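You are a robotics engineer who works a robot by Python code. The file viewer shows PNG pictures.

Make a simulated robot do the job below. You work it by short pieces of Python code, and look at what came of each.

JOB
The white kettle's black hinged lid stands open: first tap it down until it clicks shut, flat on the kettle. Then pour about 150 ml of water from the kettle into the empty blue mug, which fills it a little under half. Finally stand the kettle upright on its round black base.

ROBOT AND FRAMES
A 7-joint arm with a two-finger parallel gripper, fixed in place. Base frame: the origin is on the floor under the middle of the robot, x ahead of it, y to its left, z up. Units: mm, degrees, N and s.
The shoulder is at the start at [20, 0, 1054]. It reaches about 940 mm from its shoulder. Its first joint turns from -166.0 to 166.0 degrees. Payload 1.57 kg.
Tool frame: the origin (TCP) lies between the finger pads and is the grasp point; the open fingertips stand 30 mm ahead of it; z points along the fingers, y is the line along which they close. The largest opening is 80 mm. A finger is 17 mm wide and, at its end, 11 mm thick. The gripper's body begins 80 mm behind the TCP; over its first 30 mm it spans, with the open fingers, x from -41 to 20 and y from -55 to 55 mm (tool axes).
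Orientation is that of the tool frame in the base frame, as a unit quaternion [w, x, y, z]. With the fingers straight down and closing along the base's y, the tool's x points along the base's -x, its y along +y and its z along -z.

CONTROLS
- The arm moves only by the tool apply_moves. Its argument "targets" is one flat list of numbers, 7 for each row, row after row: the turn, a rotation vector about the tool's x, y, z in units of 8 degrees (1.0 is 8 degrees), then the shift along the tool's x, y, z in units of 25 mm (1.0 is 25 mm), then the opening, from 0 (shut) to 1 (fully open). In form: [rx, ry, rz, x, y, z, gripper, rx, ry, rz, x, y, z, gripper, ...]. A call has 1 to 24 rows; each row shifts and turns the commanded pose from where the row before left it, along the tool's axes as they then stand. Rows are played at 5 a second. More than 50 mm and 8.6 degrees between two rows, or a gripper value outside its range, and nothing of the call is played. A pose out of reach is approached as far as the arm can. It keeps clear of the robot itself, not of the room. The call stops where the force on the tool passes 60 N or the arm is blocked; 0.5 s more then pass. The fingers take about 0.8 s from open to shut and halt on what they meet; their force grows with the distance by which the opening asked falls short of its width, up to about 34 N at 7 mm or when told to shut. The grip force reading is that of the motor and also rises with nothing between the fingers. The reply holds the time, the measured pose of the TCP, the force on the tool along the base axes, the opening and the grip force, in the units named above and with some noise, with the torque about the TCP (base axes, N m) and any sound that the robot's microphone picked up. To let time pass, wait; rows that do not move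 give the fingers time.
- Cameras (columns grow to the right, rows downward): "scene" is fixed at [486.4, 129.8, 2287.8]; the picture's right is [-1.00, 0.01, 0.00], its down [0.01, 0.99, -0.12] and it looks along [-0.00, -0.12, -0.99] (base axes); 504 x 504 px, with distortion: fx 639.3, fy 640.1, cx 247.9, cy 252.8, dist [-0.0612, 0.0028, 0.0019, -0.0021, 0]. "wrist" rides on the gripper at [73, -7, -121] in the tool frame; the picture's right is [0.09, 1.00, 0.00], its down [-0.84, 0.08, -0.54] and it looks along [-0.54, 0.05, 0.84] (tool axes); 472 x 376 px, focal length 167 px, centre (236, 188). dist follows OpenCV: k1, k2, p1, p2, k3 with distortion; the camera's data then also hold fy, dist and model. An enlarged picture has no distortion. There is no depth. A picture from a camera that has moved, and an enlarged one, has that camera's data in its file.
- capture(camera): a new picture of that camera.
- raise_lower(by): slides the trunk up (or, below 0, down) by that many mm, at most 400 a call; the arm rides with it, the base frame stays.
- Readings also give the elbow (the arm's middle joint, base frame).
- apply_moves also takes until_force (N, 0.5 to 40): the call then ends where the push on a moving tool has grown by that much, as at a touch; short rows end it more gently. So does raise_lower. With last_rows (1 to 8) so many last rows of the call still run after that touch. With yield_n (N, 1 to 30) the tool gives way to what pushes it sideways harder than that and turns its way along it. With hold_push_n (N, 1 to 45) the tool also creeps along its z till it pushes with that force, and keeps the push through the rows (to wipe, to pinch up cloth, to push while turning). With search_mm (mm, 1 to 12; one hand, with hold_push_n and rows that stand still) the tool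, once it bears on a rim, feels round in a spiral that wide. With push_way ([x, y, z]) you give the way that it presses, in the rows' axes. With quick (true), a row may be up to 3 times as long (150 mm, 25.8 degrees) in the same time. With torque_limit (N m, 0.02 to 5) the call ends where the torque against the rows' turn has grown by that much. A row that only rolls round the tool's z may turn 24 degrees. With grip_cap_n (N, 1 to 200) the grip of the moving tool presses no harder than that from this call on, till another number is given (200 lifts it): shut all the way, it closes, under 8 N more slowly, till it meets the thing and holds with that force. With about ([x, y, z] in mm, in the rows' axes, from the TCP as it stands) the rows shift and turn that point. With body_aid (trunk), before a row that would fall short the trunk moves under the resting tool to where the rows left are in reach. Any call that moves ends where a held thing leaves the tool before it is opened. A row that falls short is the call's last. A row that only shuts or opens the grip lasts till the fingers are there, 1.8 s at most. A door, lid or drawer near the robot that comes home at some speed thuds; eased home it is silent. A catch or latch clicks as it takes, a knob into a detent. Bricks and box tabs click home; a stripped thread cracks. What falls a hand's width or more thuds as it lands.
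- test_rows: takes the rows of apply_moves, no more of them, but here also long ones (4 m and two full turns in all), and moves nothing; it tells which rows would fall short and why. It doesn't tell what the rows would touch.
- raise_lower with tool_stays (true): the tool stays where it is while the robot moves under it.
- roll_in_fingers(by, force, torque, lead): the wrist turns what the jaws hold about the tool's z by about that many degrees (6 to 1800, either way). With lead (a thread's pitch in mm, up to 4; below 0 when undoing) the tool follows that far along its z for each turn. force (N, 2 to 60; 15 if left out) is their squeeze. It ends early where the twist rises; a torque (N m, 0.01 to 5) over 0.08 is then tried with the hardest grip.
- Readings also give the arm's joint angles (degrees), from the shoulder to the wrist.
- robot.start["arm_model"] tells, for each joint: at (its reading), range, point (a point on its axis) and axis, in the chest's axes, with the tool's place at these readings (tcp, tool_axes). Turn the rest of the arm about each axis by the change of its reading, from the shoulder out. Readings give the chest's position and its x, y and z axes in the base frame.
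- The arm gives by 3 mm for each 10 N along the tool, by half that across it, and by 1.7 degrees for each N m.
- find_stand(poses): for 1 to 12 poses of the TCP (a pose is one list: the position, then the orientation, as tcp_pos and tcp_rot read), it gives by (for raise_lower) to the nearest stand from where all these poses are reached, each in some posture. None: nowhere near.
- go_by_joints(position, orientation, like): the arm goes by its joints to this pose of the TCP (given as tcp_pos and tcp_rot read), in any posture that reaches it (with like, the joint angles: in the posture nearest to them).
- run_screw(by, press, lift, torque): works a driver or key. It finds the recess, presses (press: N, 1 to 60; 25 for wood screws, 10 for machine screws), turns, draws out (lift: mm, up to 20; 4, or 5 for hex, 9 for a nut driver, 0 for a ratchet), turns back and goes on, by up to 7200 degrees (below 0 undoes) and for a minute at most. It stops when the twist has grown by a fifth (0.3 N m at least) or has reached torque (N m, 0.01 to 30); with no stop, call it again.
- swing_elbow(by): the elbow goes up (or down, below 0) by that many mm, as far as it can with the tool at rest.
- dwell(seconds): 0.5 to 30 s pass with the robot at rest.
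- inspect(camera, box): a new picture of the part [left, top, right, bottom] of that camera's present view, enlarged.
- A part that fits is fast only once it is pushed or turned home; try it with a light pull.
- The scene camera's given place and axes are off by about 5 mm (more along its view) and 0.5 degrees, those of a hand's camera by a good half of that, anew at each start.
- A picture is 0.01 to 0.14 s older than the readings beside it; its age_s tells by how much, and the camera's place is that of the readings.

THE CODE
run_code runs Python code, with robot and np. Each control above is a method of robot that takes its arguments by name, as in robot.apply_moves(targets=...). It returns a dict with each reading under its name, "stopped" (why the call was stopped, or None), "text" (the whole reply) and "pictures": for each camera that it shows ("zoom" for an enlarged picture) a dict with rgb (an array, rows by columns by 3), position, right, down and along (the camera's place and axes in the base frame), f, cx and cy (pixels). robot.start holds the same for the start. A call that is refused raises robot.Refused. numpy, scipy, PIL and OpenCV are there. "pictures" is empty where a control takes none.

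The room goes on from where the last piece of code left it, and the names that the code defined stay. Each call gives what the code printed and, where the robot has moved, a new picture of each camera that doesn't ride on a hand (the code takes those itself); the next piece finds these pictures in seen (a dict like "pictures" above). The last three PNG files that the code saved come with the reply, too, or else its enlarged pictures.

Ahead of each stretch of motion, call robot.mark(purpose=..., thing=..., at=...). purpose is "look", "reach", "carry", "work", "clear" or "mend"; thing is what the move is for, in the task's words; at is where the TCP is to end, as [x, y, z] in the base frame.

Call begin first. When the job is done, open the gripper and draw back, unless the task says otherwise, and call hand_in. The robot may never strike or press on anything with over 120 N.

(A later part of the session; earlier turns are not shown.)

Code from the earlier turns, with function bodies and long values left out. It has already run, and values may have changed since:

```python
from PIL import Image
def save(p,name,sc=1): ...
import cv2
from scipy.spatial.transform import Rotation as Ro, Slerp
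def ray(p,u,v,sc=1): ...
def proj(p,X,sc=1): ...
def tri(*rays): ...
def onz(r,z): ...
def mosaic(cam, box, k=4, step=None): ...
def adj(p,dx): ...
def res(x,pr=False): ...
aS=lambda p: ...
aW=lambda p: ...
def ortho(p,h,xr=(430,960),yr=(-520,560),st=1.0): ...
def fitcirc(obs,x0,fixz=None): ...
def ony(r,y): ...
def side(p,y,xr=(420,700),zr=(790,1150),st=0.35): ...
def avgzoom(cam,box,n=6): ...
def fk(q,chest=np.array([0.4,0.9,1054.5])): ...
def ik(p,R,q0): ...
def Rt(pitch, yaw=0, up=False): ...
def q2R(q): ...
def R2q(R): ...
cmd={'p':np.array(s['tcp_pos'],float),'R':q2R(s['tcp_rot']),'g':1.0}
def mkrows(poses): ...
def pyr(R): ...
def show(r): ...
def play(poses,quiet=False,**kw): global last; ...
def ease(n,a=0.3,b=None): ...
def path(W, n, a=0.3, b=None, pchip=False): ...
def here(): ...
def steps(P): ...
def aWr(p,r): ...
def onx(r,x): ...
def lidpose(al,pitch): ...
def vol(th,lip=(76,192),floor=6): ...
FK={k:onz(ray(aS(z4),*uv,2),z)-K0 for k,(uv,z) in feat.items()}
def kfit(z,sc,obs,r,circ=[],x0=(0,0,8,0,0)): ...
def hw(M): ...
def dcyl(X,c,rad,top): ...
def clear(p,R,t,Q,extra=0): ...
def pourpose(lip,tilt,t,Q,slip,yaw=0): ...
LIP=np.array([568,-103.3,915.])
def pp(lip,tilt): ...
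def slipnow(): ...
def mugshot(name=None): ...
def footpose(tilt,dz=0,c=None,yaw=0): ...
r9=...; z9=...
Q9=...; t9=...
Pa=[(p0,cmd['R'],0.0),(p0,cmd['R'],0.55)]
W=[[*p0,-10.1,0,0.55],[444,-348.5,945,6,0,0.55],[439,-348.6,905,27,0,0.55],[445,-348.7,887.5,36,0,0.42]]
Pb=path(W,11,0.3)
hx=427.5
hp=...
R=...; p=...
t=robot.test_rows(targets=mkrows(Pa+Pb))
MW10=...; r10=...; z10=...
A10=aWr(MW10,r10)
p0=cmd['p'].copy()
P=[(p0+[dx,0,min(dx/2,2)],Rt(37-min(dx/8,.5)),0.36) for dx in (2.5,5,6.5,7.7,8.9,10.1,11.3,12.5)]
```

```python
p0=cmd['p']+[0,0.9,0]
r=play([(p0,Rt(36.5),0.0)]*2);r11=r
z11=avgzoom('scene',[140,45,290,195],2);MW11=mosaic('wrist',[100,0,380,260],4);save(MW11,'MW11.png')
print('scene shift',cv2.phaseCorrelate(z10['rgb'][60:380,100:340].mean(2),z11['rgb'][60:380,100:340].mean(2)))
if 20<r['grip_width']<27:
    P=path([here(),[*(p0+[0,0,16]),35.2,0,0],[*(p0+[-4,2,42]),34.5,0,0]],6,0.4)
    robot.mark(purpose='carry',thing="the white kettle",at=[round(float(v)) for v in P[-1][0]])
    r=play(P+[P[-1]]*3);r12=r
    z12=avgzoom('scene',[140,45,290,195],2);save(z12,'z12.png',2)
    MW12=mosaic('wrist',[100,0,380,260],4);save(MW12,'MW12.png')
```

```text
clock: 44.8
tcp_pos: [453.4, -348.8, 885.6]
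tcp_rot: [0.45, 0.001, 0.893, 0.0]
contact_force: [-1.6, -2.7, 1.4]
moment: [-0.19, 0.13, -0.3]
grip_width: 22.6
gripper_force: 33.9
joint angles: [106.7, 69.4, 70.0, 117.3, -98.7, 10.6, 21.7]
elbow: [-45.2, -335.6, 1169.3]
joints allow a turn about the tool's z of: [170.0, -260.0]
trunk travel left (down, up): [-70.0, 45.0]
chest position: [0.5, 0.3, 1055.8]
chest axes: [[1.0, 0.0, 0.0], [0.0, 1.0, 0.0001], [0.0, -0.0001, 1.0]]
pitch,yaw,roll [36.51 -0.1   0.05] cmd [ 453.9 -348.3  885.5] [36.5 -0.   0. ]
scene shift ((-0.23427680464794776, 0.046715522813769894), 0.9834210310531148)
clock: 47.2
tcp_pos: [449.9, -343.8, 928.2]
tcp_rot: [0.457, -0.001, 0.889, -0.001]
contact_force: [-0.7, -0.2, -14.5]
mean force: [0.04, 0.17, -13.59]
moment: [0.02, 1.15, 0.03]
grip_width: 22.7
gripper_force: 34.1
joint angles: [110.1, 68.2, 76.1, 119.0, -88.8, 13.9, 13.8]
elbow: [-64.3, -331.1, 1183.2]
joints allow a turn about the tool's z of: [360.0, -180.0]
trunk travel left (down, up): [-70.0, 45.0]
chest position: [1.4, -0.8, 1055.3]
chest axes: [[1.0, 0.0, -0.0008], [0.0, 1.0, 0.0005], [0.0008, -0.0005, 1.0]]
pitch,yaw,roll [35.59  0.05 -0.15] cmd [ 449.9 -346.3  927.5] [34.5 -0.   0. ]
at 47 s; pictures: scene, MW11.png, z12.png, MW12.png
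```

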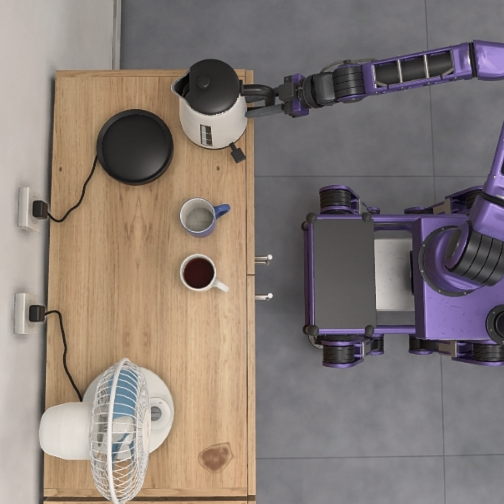

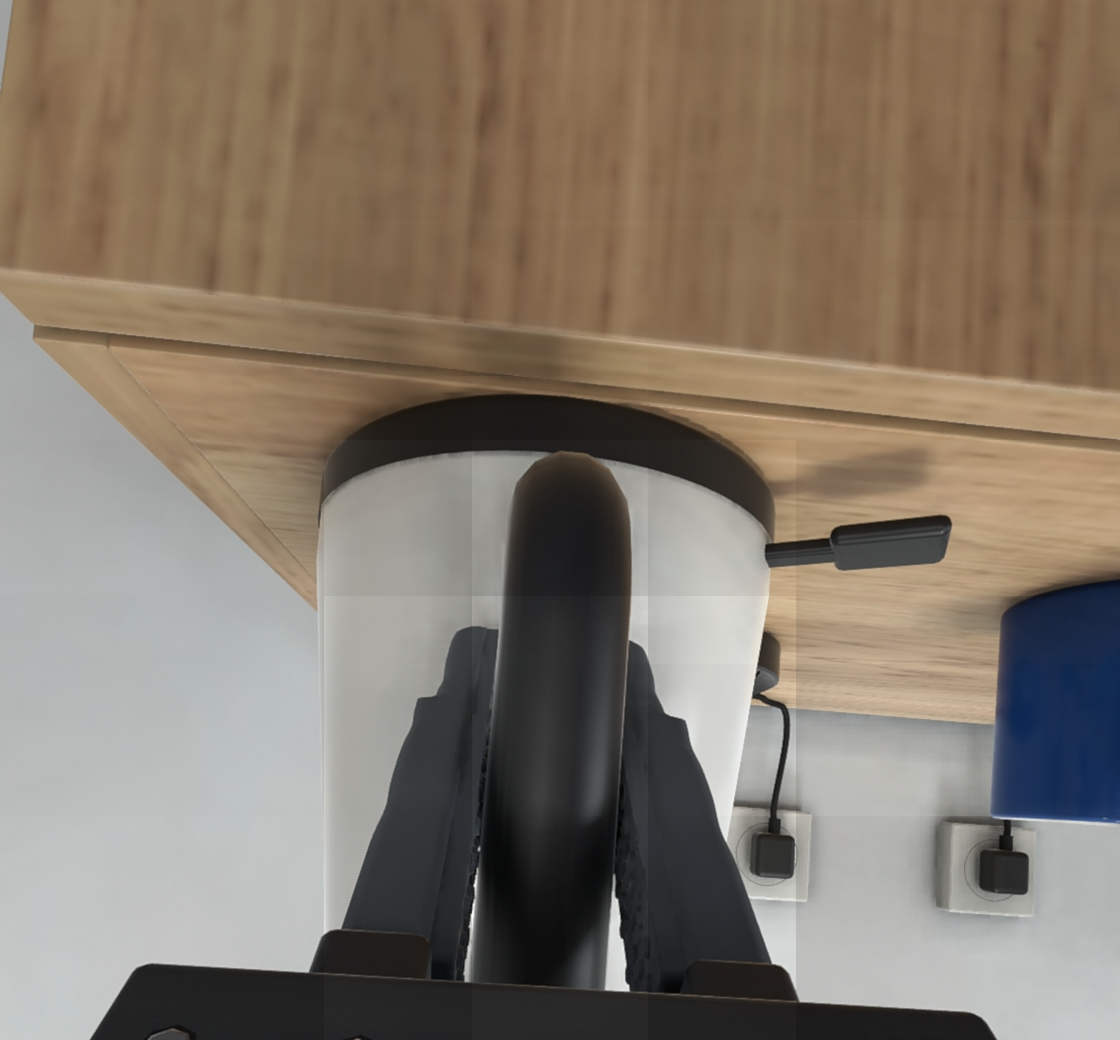

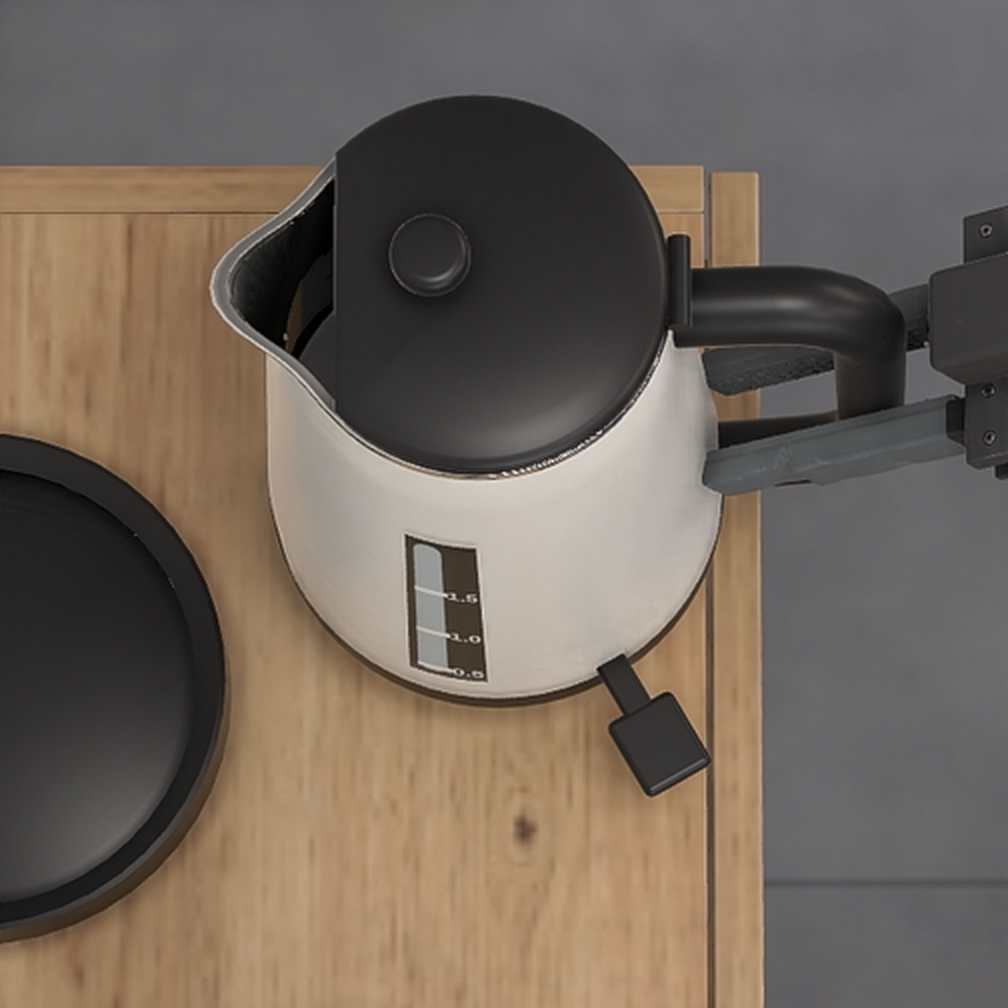

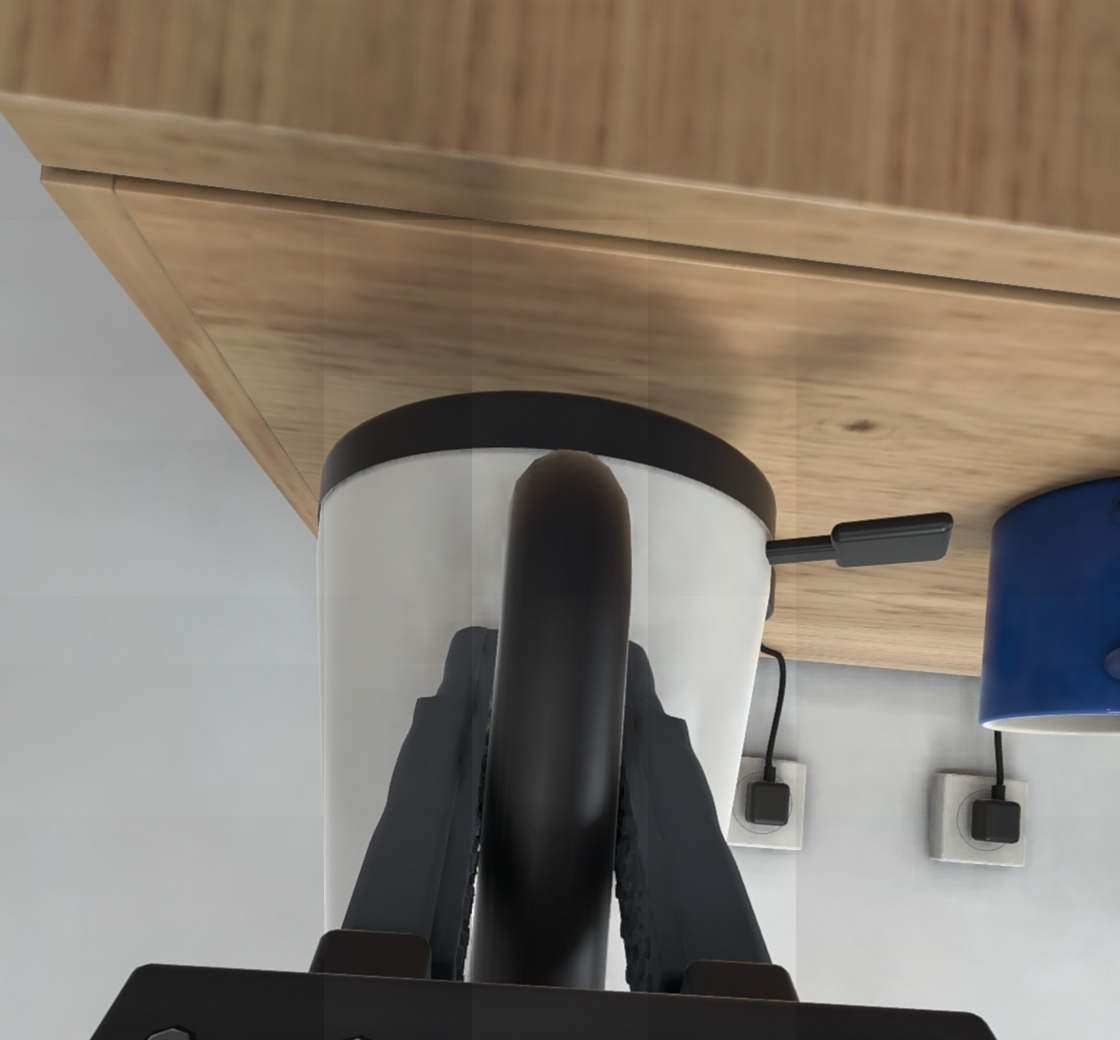

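```python
Rg=q2R(r11['tcp_rot']);pg=np.array(r11['tcp_pos']);K1=np.array([552.2,-347.9,800.3])
Kt=Rg.T@(K1-pg);KR=Rg.T@Ro.from_euler('z',0.4,degrees=True).as_matrix()
t12,Q12=kfit(z12,2,{'knob':(429,254),'tip':(209,284),'cutA':(336,153),'cutB':(337,410),'hinge':(680,280),'sw1':(712,760),'sw2':(652,797),'sw3':(668,691)},r12,x0=(0,0,0,0,0))
R=q2R(r12['tcp_rot']);p=np.array(r12['tcp_pos']);rv=np.degrees(Ro.from_matrix(R@Q12).as_rotvec());print('centre',p+R@t12,'rot',rv)
tK,QK=t12,Q12;SL=rv[1]-pyr(R)[0];print(SL)
cmd['p']=p.copy();cmd['R']=Rt(pyr(R)[0])
Aw=pourpose([560,-103.3,930],56,tK,QK,SL);print(np.round(Aw,1))
W=[here(),[430,-335,962,46,0,0],[385,-280,1008,62,0,0],[358,-190,1028,76,0,0],[357,-122,1028,86,0,0],Aw]
P=path(W,19,0.3);print(steps(P))
for p,R,g in P: print(p.round(0),pyr(R)[0],clear(p,R,tK,QK))
print(robot.test_rows(targets=mkrows(P+[pp(LIP,a) for a in(62,68,74,80)]))['text'])
```

```text
slip [-1.12 -0.93  0.05 -0.21 -0.08] [-0.6 -0.5 -0.4 -0.1  0.9 -1.4  0.1  0.5 -0.6  0.  -0.7  0.1  0.1  1.3 -0.7 -0.1 -0.5 -0.2  1.3  0.4]
centre [ 549.88147458 -342.46767299  845.86503154] rot [-0.14996176 -0.8740464   0.77177997]
-36.464046403622625
[ 368.1 -104.9 1016.6   92.5    0.     0. ]
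(array([ 2.,  7., 11., 15., 18., 21., 22., 22., 22., 22., 22., 24., 25., 25., 21., 15., 11.,  7.,  2.]), array([0.7, 1.9, 3. , 3.8, 4.1, 4.1, 3.9, 3.7, 3.6, 3.4, 3.3, 3.1, 3. , 3. , 3.2, 3.4, 3. , 2. , 0.7]))
[ 449. -343.  930.] 36.25 [ 46. 223.  98. 484.  36.]
[ 445. -342.  937.] 38.18 [ 47. 223.  98. 484.  41.]
[ 440. -340.  946.] 41.21 [ 48. 225.  99. 483.  50.]
[ 432. -336.  959.] 45.01 [ 49. 226. 101. 481.  62.]
[ 422. -329.  972.] 49.14 [ 51. 226. 104. 476.  78.]
[ 411. -317.  985.] 53.23 [ 53. 226. 108. 466.  96.]
[ 399. -303.  996.] 57.1 [ 55. 225. 100. 454. 115.]
[ 388. -286. 1005.] 60.79 [ 56. 216.  91. 440. 133.]
[ 379. -268. 1013.] 64.36 [ 55. 205.  82. 424. 150.]
[ 371. -248. 1018.] 67.8 [ 54. 194.  74. 407. 164.]
[ 365. -227. 1023.] 71.11 [ 53. 181.  66. 389. 177.]
[ 360. -204. 1026.] 74.25 [ 52. 167.  58. 369. 189.]
[ 356. -180. 1029.] 77.22 [ 54. 152.  53. 349. 200.]
[ 354. -155. 1031.] 80.18 [ 58. 136.  49. 328. 206.]
[ 354. -134. 1031.] 83.36 [ 61. 121.  46. 310. 207.]
[ 358. -119. 1027.] 86.72 [ 61. 106.  40. 297. 203.]
[ 363. -111. 1022.] 89.74 [ 58.  93.  33. 290. 197.]
[ 367. -106. 1018.] 91.77 [ 56.  85.  28. 286. 193.]
[ 368. -105. 1017.] 92.46 [ 55.  82.  26. 285. 191.]
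every row is in reach
at 47 s; pictures: scene
```

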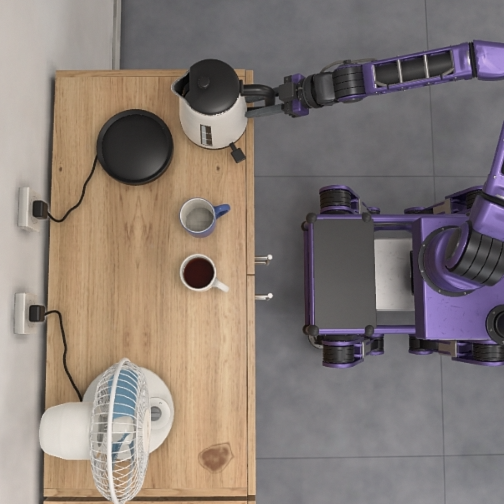

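```python
robot.mark(purpose='carry',thing="the white kettle, to the empty blue mug",at=[round(float(v)) for v in Aw[:3]])
r=play(P+[P[-1]]*4);r13=r
MW13=mosaic('wrist',[100,0,380,260],4)
z13=avgzoom('scene',[165,130,335,300],2);save(z13,'z13.png',2);save(MW13,'MW13.png')
```

```text
clock: 51.9
tcp_pos: [364.6, -107.9, 1015.2]
tcp_rot: [-0.012, -0.002, 1.0, 0.001]
contact_force: [0.2, -0.4, -14.6]
mean force: [-0.02, 0.6, -13.91]
moment: [0.02, 0.47, 0.02]
grip_width: 22.7
gripper_force: 33.7
joint angles: [91.2, 36.1, 94.5, 121.5, -38.9, 68.8, 21.5]
elbow: [52.1, -210.6, 1346.4]
joints allow a turn about the tool's z of: [180.0, -220.0]
trunk travel left (down, up): [-70.0, 45.0]
chest position: [-0.2, -1.1, 1054.9]
chest axes: [[1.0, 0.0, -0.0005], [0.0, 1.0, 0.0001], [0.0005, -0.0001, 1.0]]
pitch,yaw,roll [91.37  0.23  0.12] cmd [ 368.1 -104.9 1016.6] [92.46 -0.    0.  ]
at 52 s; pictures: scene, z13.png, MW13.png
```

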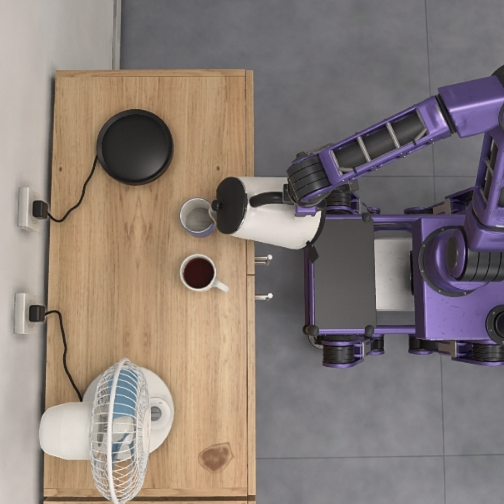

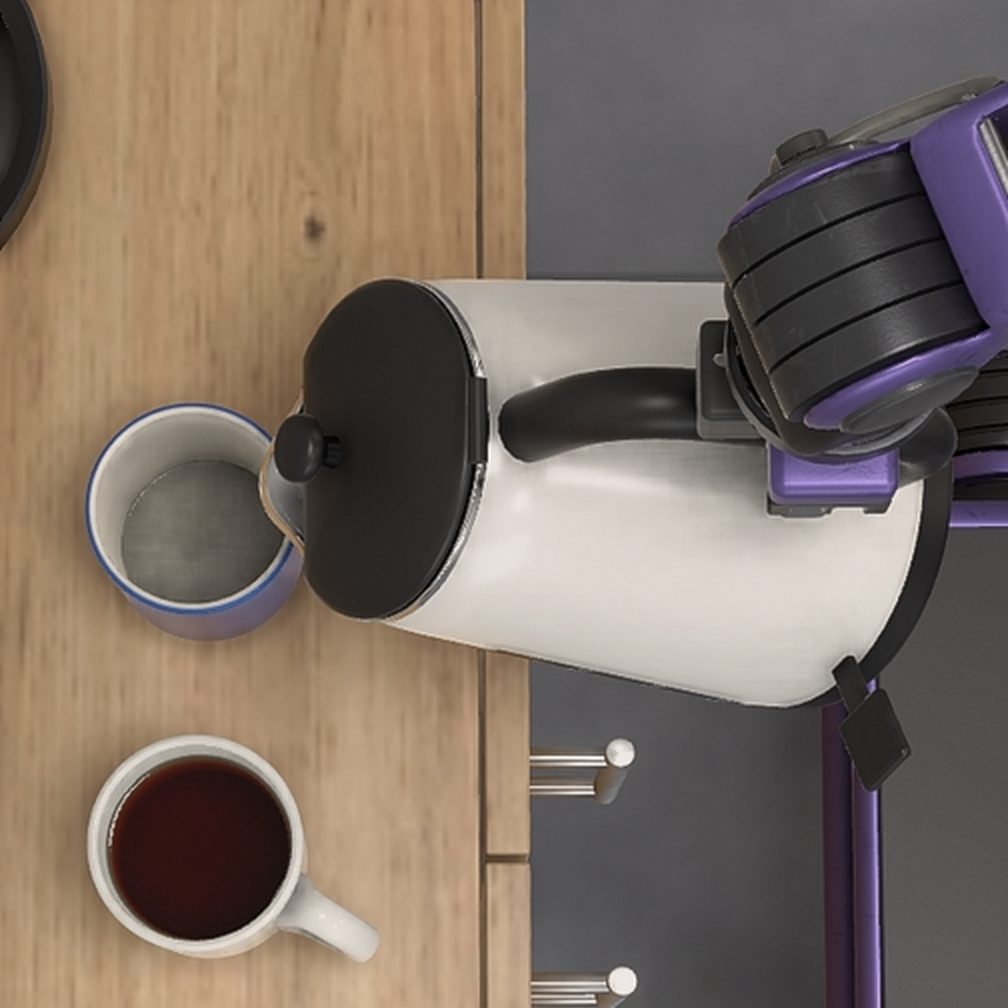

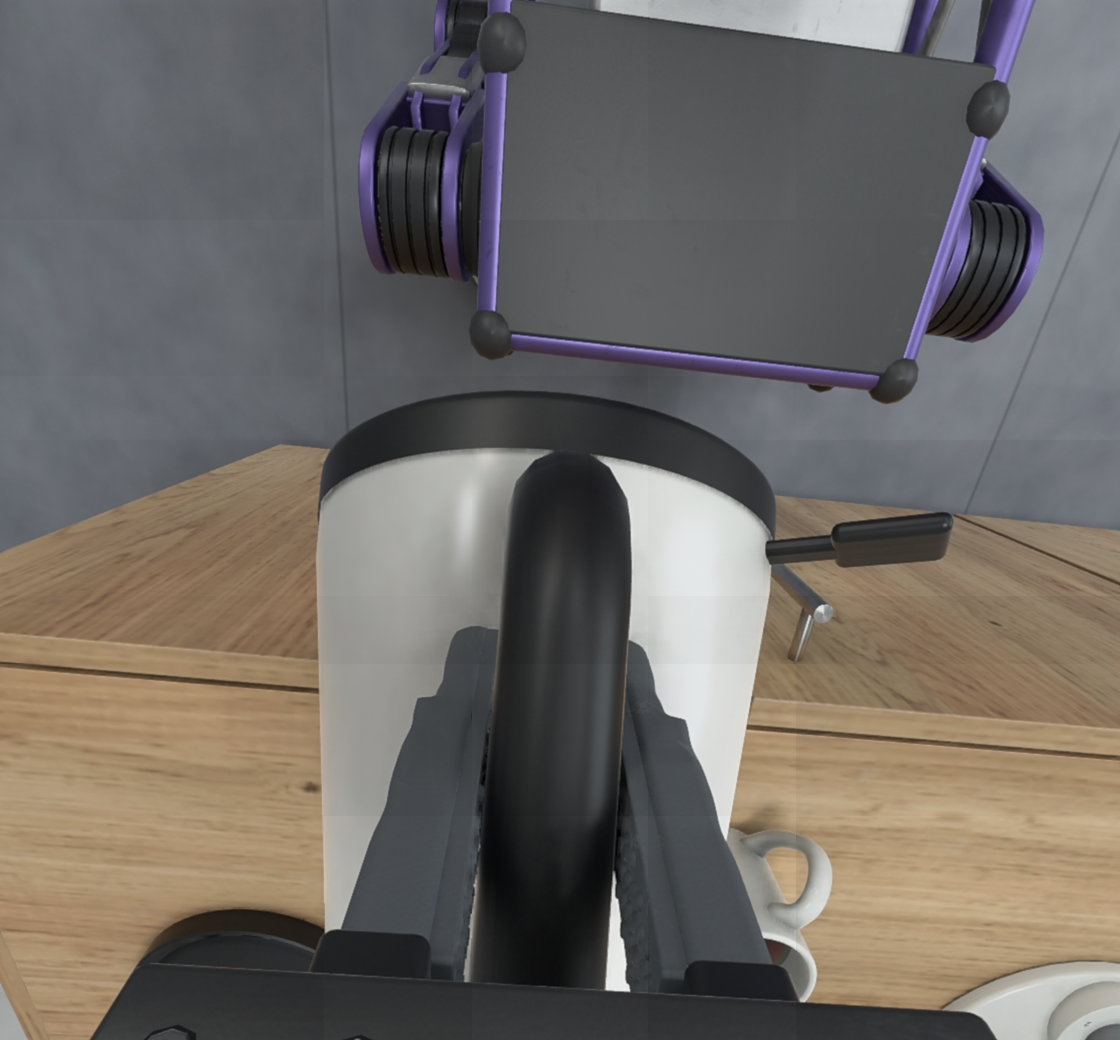

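```python
t13,Q13=kfit(z13,2,{'knob':(299,448),'tip':(258,482),'cutA':(303,359),'cutB':(304,574),'hinge':(477,421),'sw1':(911,751),'sw2':(871,792),'sw3':(884,690)},r13,x0=(0,0,0,0,0))
R=q2R(r13['tcp_rot']);p=np.array(r13['tcp_pos']);rv=np.degrees(Ro.from_matrix(R@Q13).as_rotvec());print('lip',p+R@(t13+Q13@FK['tip']),'old',p+R@(t12+Q12@FK['tip']),'rot',rv)
tK,QK=t13,Q13;SL=rv[1]-pyr(R)[0];print(SL)
cmd['p']=p.copy();cmd['R']=Rt(pyr(R)[0])
def state(r):
    R=q2R(r['tcp_rot']);p=np.array(r['tcp_pos']);print('t',r['clock'],'lip',(p+R@(tK+QK@FK['tip'])).round(1),'tilt',round(pyr(R)[0]+SL,2),'F',r.get('mean force'),'M',r['moment'],r.get('heard'),r['stopped'])
LIP=np.array([569,-103.3,914.])
W=[here(),pourpose([564,-104,922],58.5,tK,QK,SL),pourpose([568.5,-103.3,915],61.5,tK,QK,SL),pourpose(LIP,65.3,tK,QK,SL)]
P=path(W,11,0.2,0.7);print(steps(P));print(np.min([clear(p,R,tK,QK) for p,R,g in P],0))
robot.mark(purpose='work',thing="pour about 150 ml of water from the kettle into the blue mug",at=[round(float(v)) for v in pp(LIP,70)[0]])
r=play(P+[P[-1]]*2,quiet=True);state(r)
zA=mugshot('m.png')
```

```text
slip [-0.54  0.03  0.53 -0.1   0.17] [-0.3  0.  -0.2  0.2 -2.6 -0.5  0.1  1.   2.2 -2.2  2.1  3.5  1.  -1.3 -1.4 -0.3  0.2 -0.3 -1.5 -1.6]
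lip [ 556.75969888 -106.41947949  929.72957577] old [ 558.06274227 -105.40090913  932.29424618] rot [ 0.36526466 55.39345192  0.63652619]
-35.976548077004466
(array([2., 5., 5., 5., 5., 4., 4., 3., 3., 2., 1.]), array([0.4, 1.1, 1.3, 1.4, 1.4, 1.3, 1.1, 0.9, 0.7, 0.4, 0.1]))
[ 53.  70.  15. 277. 176.]
t 54.6 lip [ 570.8 -102.5  913. ] tilt 65.16 F [0.07, -0.09, -13.83] M [-0.03, 0.32, -0.02] None None
at 55 s; pictures: scene, m.png
```

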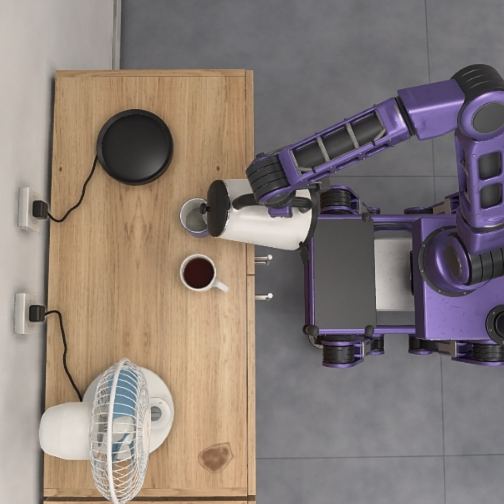

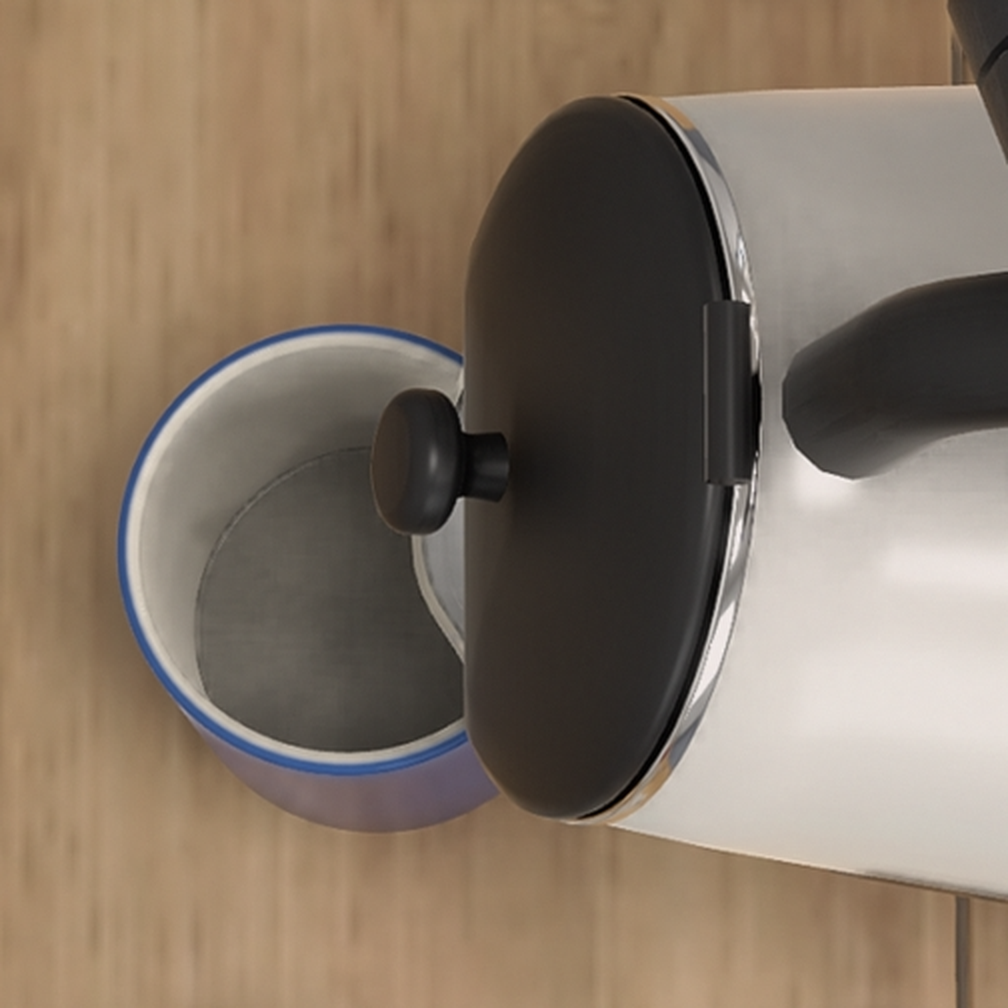

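```python
def floorcol(z): return z['rgb'][270:350,115:185].reshape(-1,3).mean(0)/z['rgb'][20:120,20:150].reshape(-1,3).mean(0)
c0=floorcol(zA);print(c0)
cur=65.3
def tiltto(a,n,hold=0):
    global cur
    P=[pp(LIP,cur+(a-cur)*(i+1)/n) for i in range(n)];r=play(P+[P[-1]]*hold,quiet=True);cur=a;state(r);return r
for k in range(3):
    r=tiltto(cur+1.5,4)
    z=mugshot('m.png');c=floorcol(z);print(c/c0)
    q=c/c0
    if abs(q[2]/q[0]-1)>0.025 or abs(q.mean()-1)>0.08 or r.get('heard') or r['stopped']: break
```

```text
[0.53333904 0.61237997 0.72686267]
t 56.0 lip [ 570.2 -102.7  913. ] tilt 66.65 F None M [-0.03, 0.31, -0.01] None None
[0.99569142 0.99524259 0.99729814]
t 58.0 lip [ 569.5 -101.7  912.5] tilt 68.16 F None M [-0.03, 0.24, -0.03] None None
[0.98491932 0.98460951 0.98881861]
t 60.0 lip [ 570.5 -103.2  913.8] tilt 69.65 F None M [0.02, 0.24, 0.0] None None
[0.96075271 0.96123971 0.96684834]
at 60 s; pictures: scene, m.png
```

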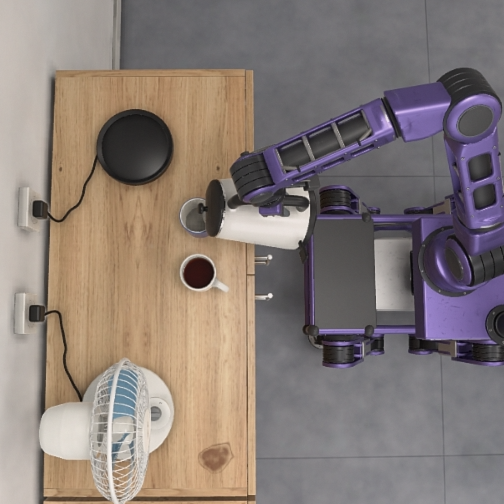

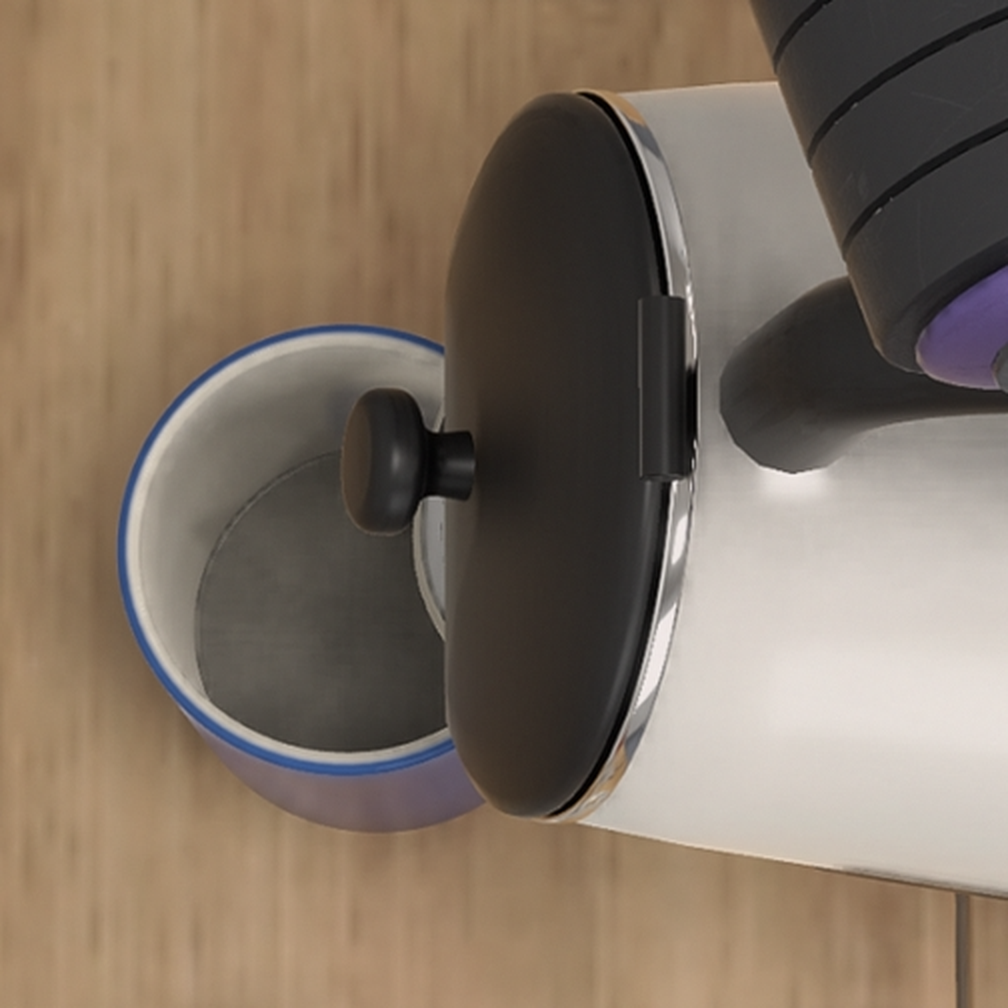

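```python
c0=floorcol(z)
for k in range(3):
    r=tiltto(cur+1.6,3)
    z=mugshot('m.png');c=floorcol(z);q=c/c0;print(q);c0=c
    if abs(q[2]/q[0]-1)>0.02 or abs(q.mean()-1)>0.06 or r.get('heard') or r['stopped']: break
print(r['text'])
```

```text
t 61.9 lip [ 570.3 -102.1  914. ] tilt 71.51 F None M [-0.02, 0.21, 0.0] None None
[0.99084196 0.99182697 0.99559381]
t 63.7 lip [ 569.4 -103.3  913.2] tilt 72.91 F None M [-0.03, 0.15, 0.01] None None
[1.0611732  1.06081786 1.06766397]
clock: 63.7
tcp_pos: [411.9, -104.2, 1052.5]
tcp_rot: [-0.164, -0.001, 0.986, 0.0]
contact_force: [-0.4, 0.8, -13.8]
moment: [-0.03, 0.15, 0.01]
grip_width: 22.7
gripper_force: 34.1
joint angles: [65.0, 40.2, 77.3, 97.9, -34.1, 93.5, 19.7]
elbow: [154.3, -199.4, 1325.3]
joints allow a turn about the tool's z of: [170.0, -210.0]
trunk travel left (down, up): [-70.0, 45.0]
chest position: [-0.2, -1.1, 1054.9]
chest axes: [[1.0, 0.0, -0.0006], [0.0, 1.0, 0.0001], [0.0006, -0.0001, 1.0]]
at 64 s; pictures: scene, m.png
```

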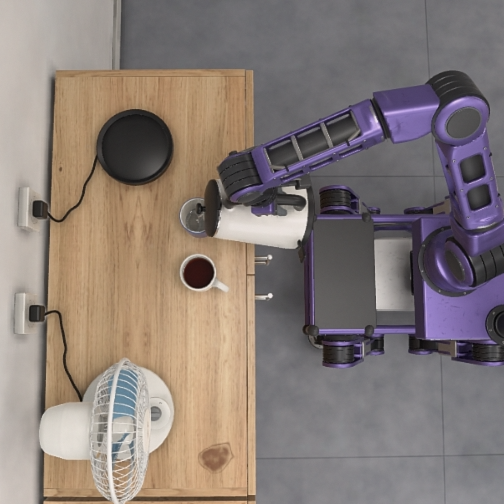

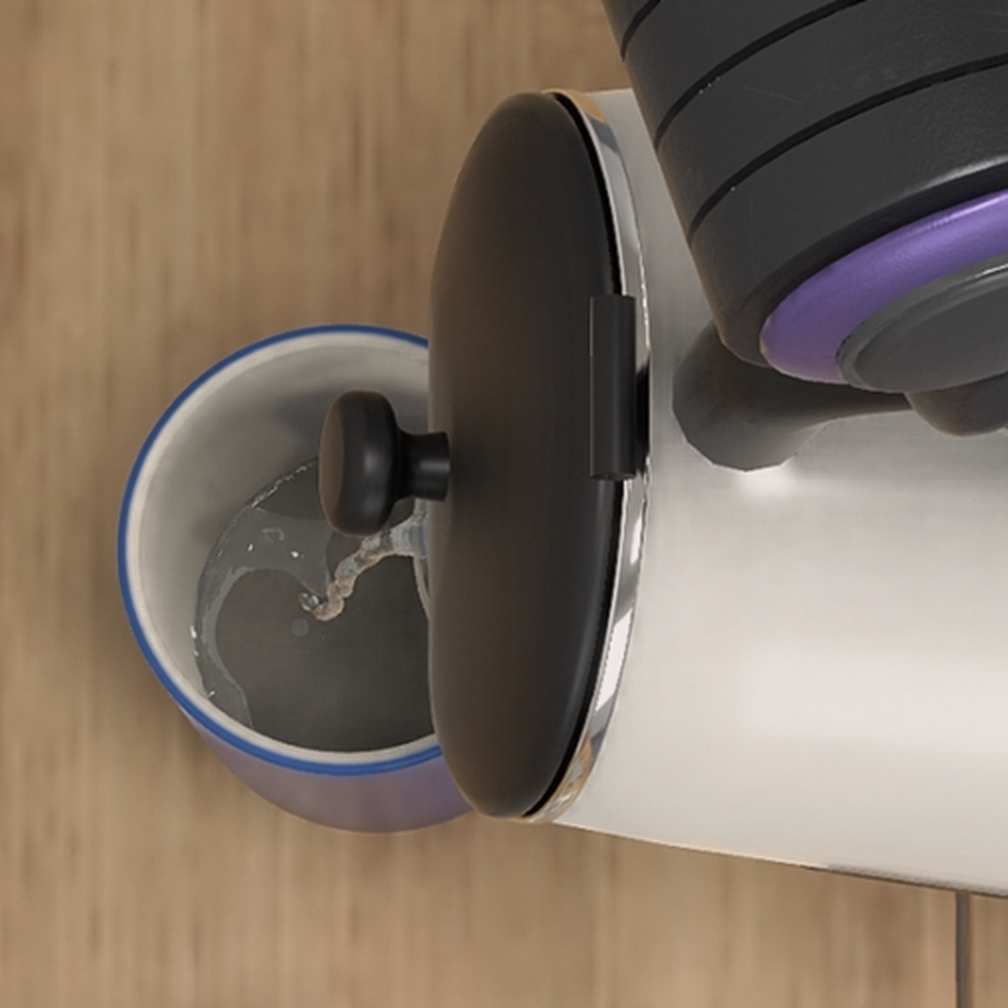

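```python
MC=np.array([582.8,-103.3]);ZF=805.3
def mr(z): return 34.6+(z-ZF)*1.3/90.7
def mvol(z): h=z-ZF;return np.pi*h*(34.6**2+34.6*mr(z)+mr(z)**2)/3000
def unwrap(z,name='u.png'):
    a=np.radians(np.linspace(-115,10,600));zs=np.linspace(900,795,526);A_,Z_=np.meshgrid(a,zs)
    X=np.c_[(MC[0]+mr(Z_)*np.cos(A_)).ravel(),(MC[1]+mr(Z_)*np.sin(A_)).ravel(),Z_.ravel()]
    uv=proj(aS(z),X).astype(np.float32).reshape(*A_.shape,2)
    im=cv2.remap(z['rgb'],uv[...,0],uv[...,1],cv2.INTER_CUBIC);im=np.clip((im.astype(float)-40)*1.8,0,255).astype(np.uint8)
    im=np.ascontiguousarray(np.pad(im,((0,0),(60,0),(0,0)),constant_values=255))
    zz=np.linspace(ZF,896,500)
    for v in range(0,251,25):
        row=int(round((900-np.interp(v,mvol(zz),zz))*5));cv2.putText(im,str(v),(2,row+4),0,0.5,(255,0,0),1)
        for x in range(45,660,100): cv2.line(im,(x,row),(x+12,row),(255,0,0),1)
    if name: Image.fromarray(im).resize((990,789),Image.LANCZOS).save(name)
    return im
r=tiltto(74.4,3,hold=9)
z=mugshot('m.png');unwrap(z);
```

```text
t 70.5 lip [ 570.1 -102.   913.7] tilt 74.41 F [0.05, -0.03, -13.22] M [-0.03, 0.12, -0.01] None None
at 71 s; pictures: scene, m.png, u.png
```

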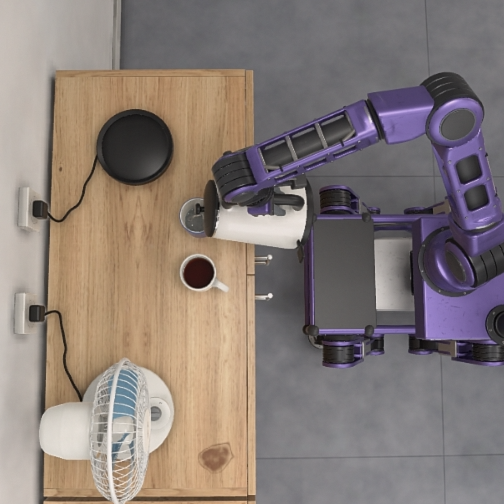

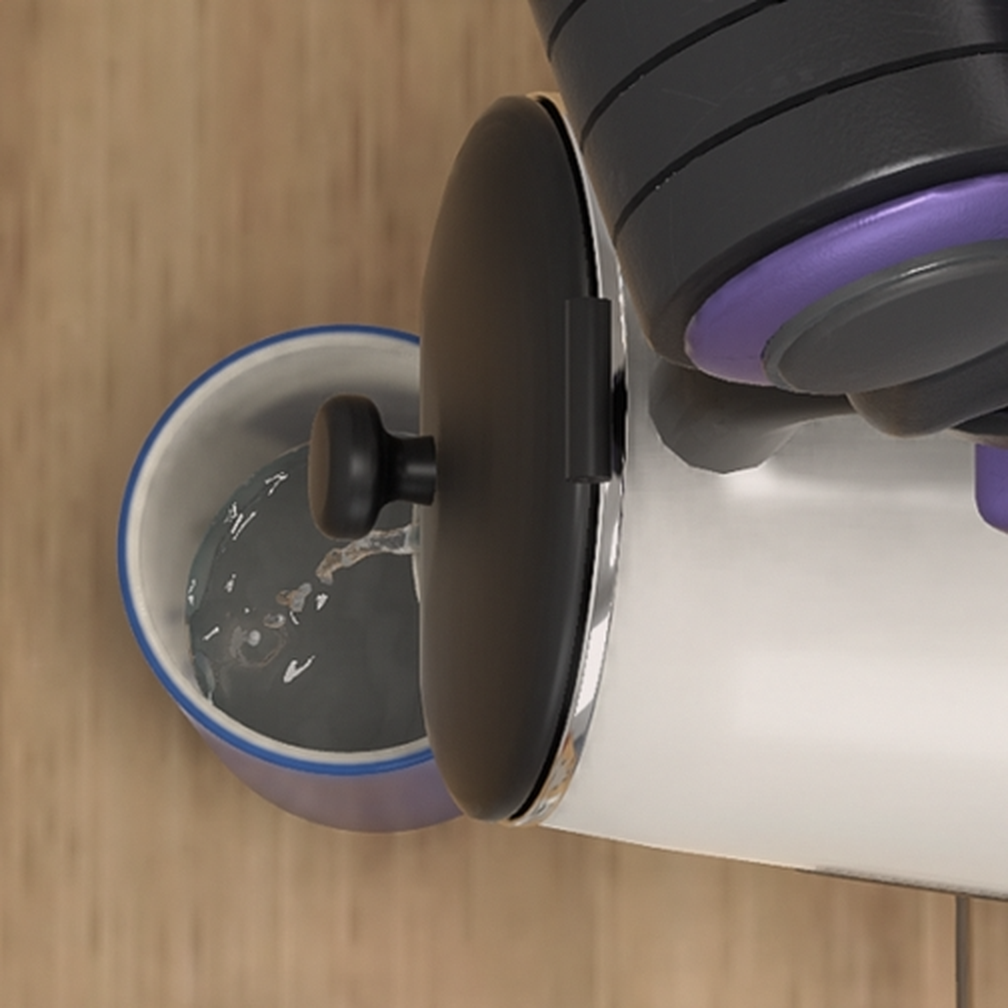

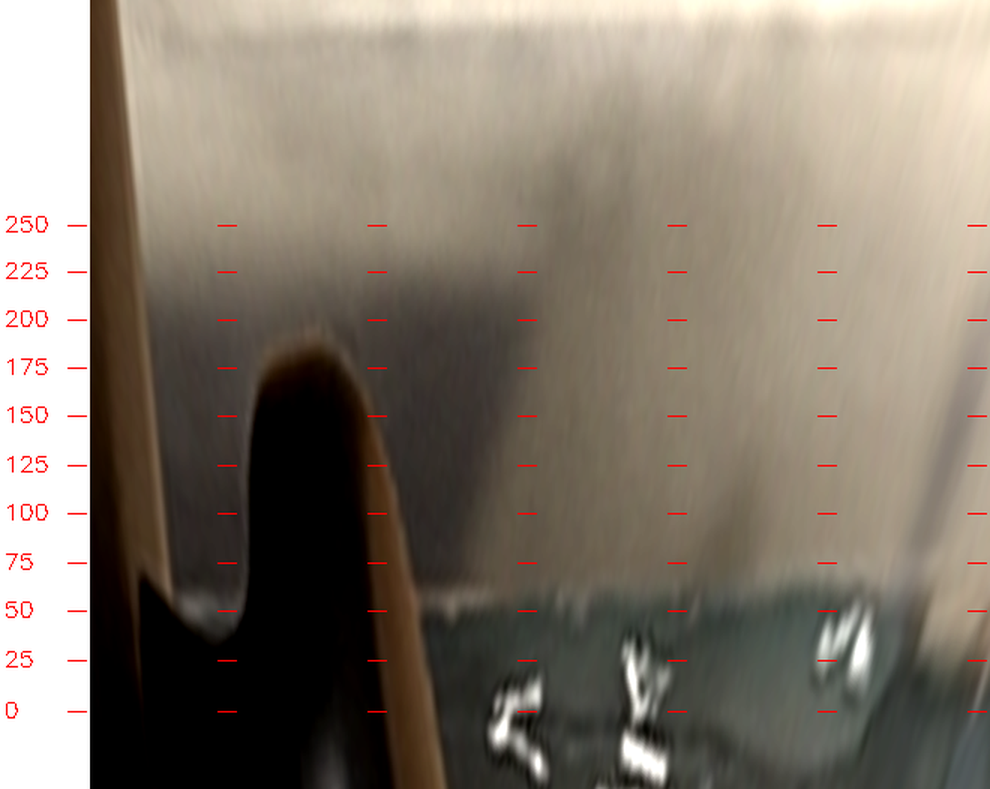

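```python
def level(z):
    a=np.radians(np.linspace(-58,-15,60));zs=np.linspace(885,800,171);A_,Z_=np.meshgrid(a,zs)
    X=np.c_[(MC[0]+mr(Z_)*np.cos(A_)).ravel(),(MC[1]+mr(Z_)*np.sin(A_)).ravel(),Z_.ravel()]
    uv=proj(aS(z),X).astype(np.float32).reshape(*A_.shape,2)
    im=cv2.remap(z['rgb'].astype(np.float32),uv[...,0],uv[...,1],cv2.INTER_LINEAR)
    q=np.median(im[...,0]/im[...,1],1);red=np.median(im[...,0],1)
    i=int(np.argmax(q<np.median(q[5:30])-0.055))
    d=red[:-6]-red[6:];lo=max(i-12,0);j=lo+int(np.argmax(d[lo:i+4]))+3
    return float(mvol(zs[j]))
ref=level(z);print('check on last picture',ref)
shots=[];hist=[]
r=tiltto(76.3,4,hold=3);t0=r['clock']
for k in range(10):
    z=mugshot();v=level(z);shots.append(z);hist.append((r['clock'],round(v,1)))
    rate=15 if len(hist)<2 else max(2,(v-hist[-2][1])/(hist[-1][0]-hist[-2][0]))*0.8
    left=(150-v)/rate-0.9
    if left<0.6 or r['clock']-t0>7.5: break
    r=robot.dwell(seconds=0.5);print(r['clock'],r.get('mean force'))
P=[pp(LIP+[0,0,dz],a) for a,dz in [(75,0),(72.5,0),(69.5,0.5),(66.5,1.5),(64,3),(62.5,4),(62,4.5)]]
r=play(P+[P[-1]]*3,quiet=True);cur=62;state(r);print(hist);r14=r
z=mugshot('m.png');unwrap(z);print(level(z))
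```

```text
check on last picture 57.527745055199766
t 76.4 lip [ 571.3 -102.   911.3] tilt 76.39 F [-0.14, 0.45, -12.87] M [-0.06, 0.13, 0.02] None None
77.5 [-0.1, -0.2, -12.8]
78.7 [-0.51, -0.27, -12.32]
79.7 [-0.29, 0.09, -12.52]
80.8 [0.22, 0.07, -12.73]
81.8 [-0.11, -0.3, -11.88]
82.9 [-0.22, 0.67, -11.93]
t 85.5 lip [ 568.8 -102.7  916.1] tilt 62.28 F [0.16, 0.25, -12.53] M [0.01, 0.31, 0.03] None None
[(76.4, 111.2), (77.5, 120.8), (78.7, 122.7), (79.7, 124.7), (80.8, 132.4), (81.8, 136.3), (82.9, 144.0)]
144.01515703406662
at 86 s; pictures: scene, m.png, u.png
```

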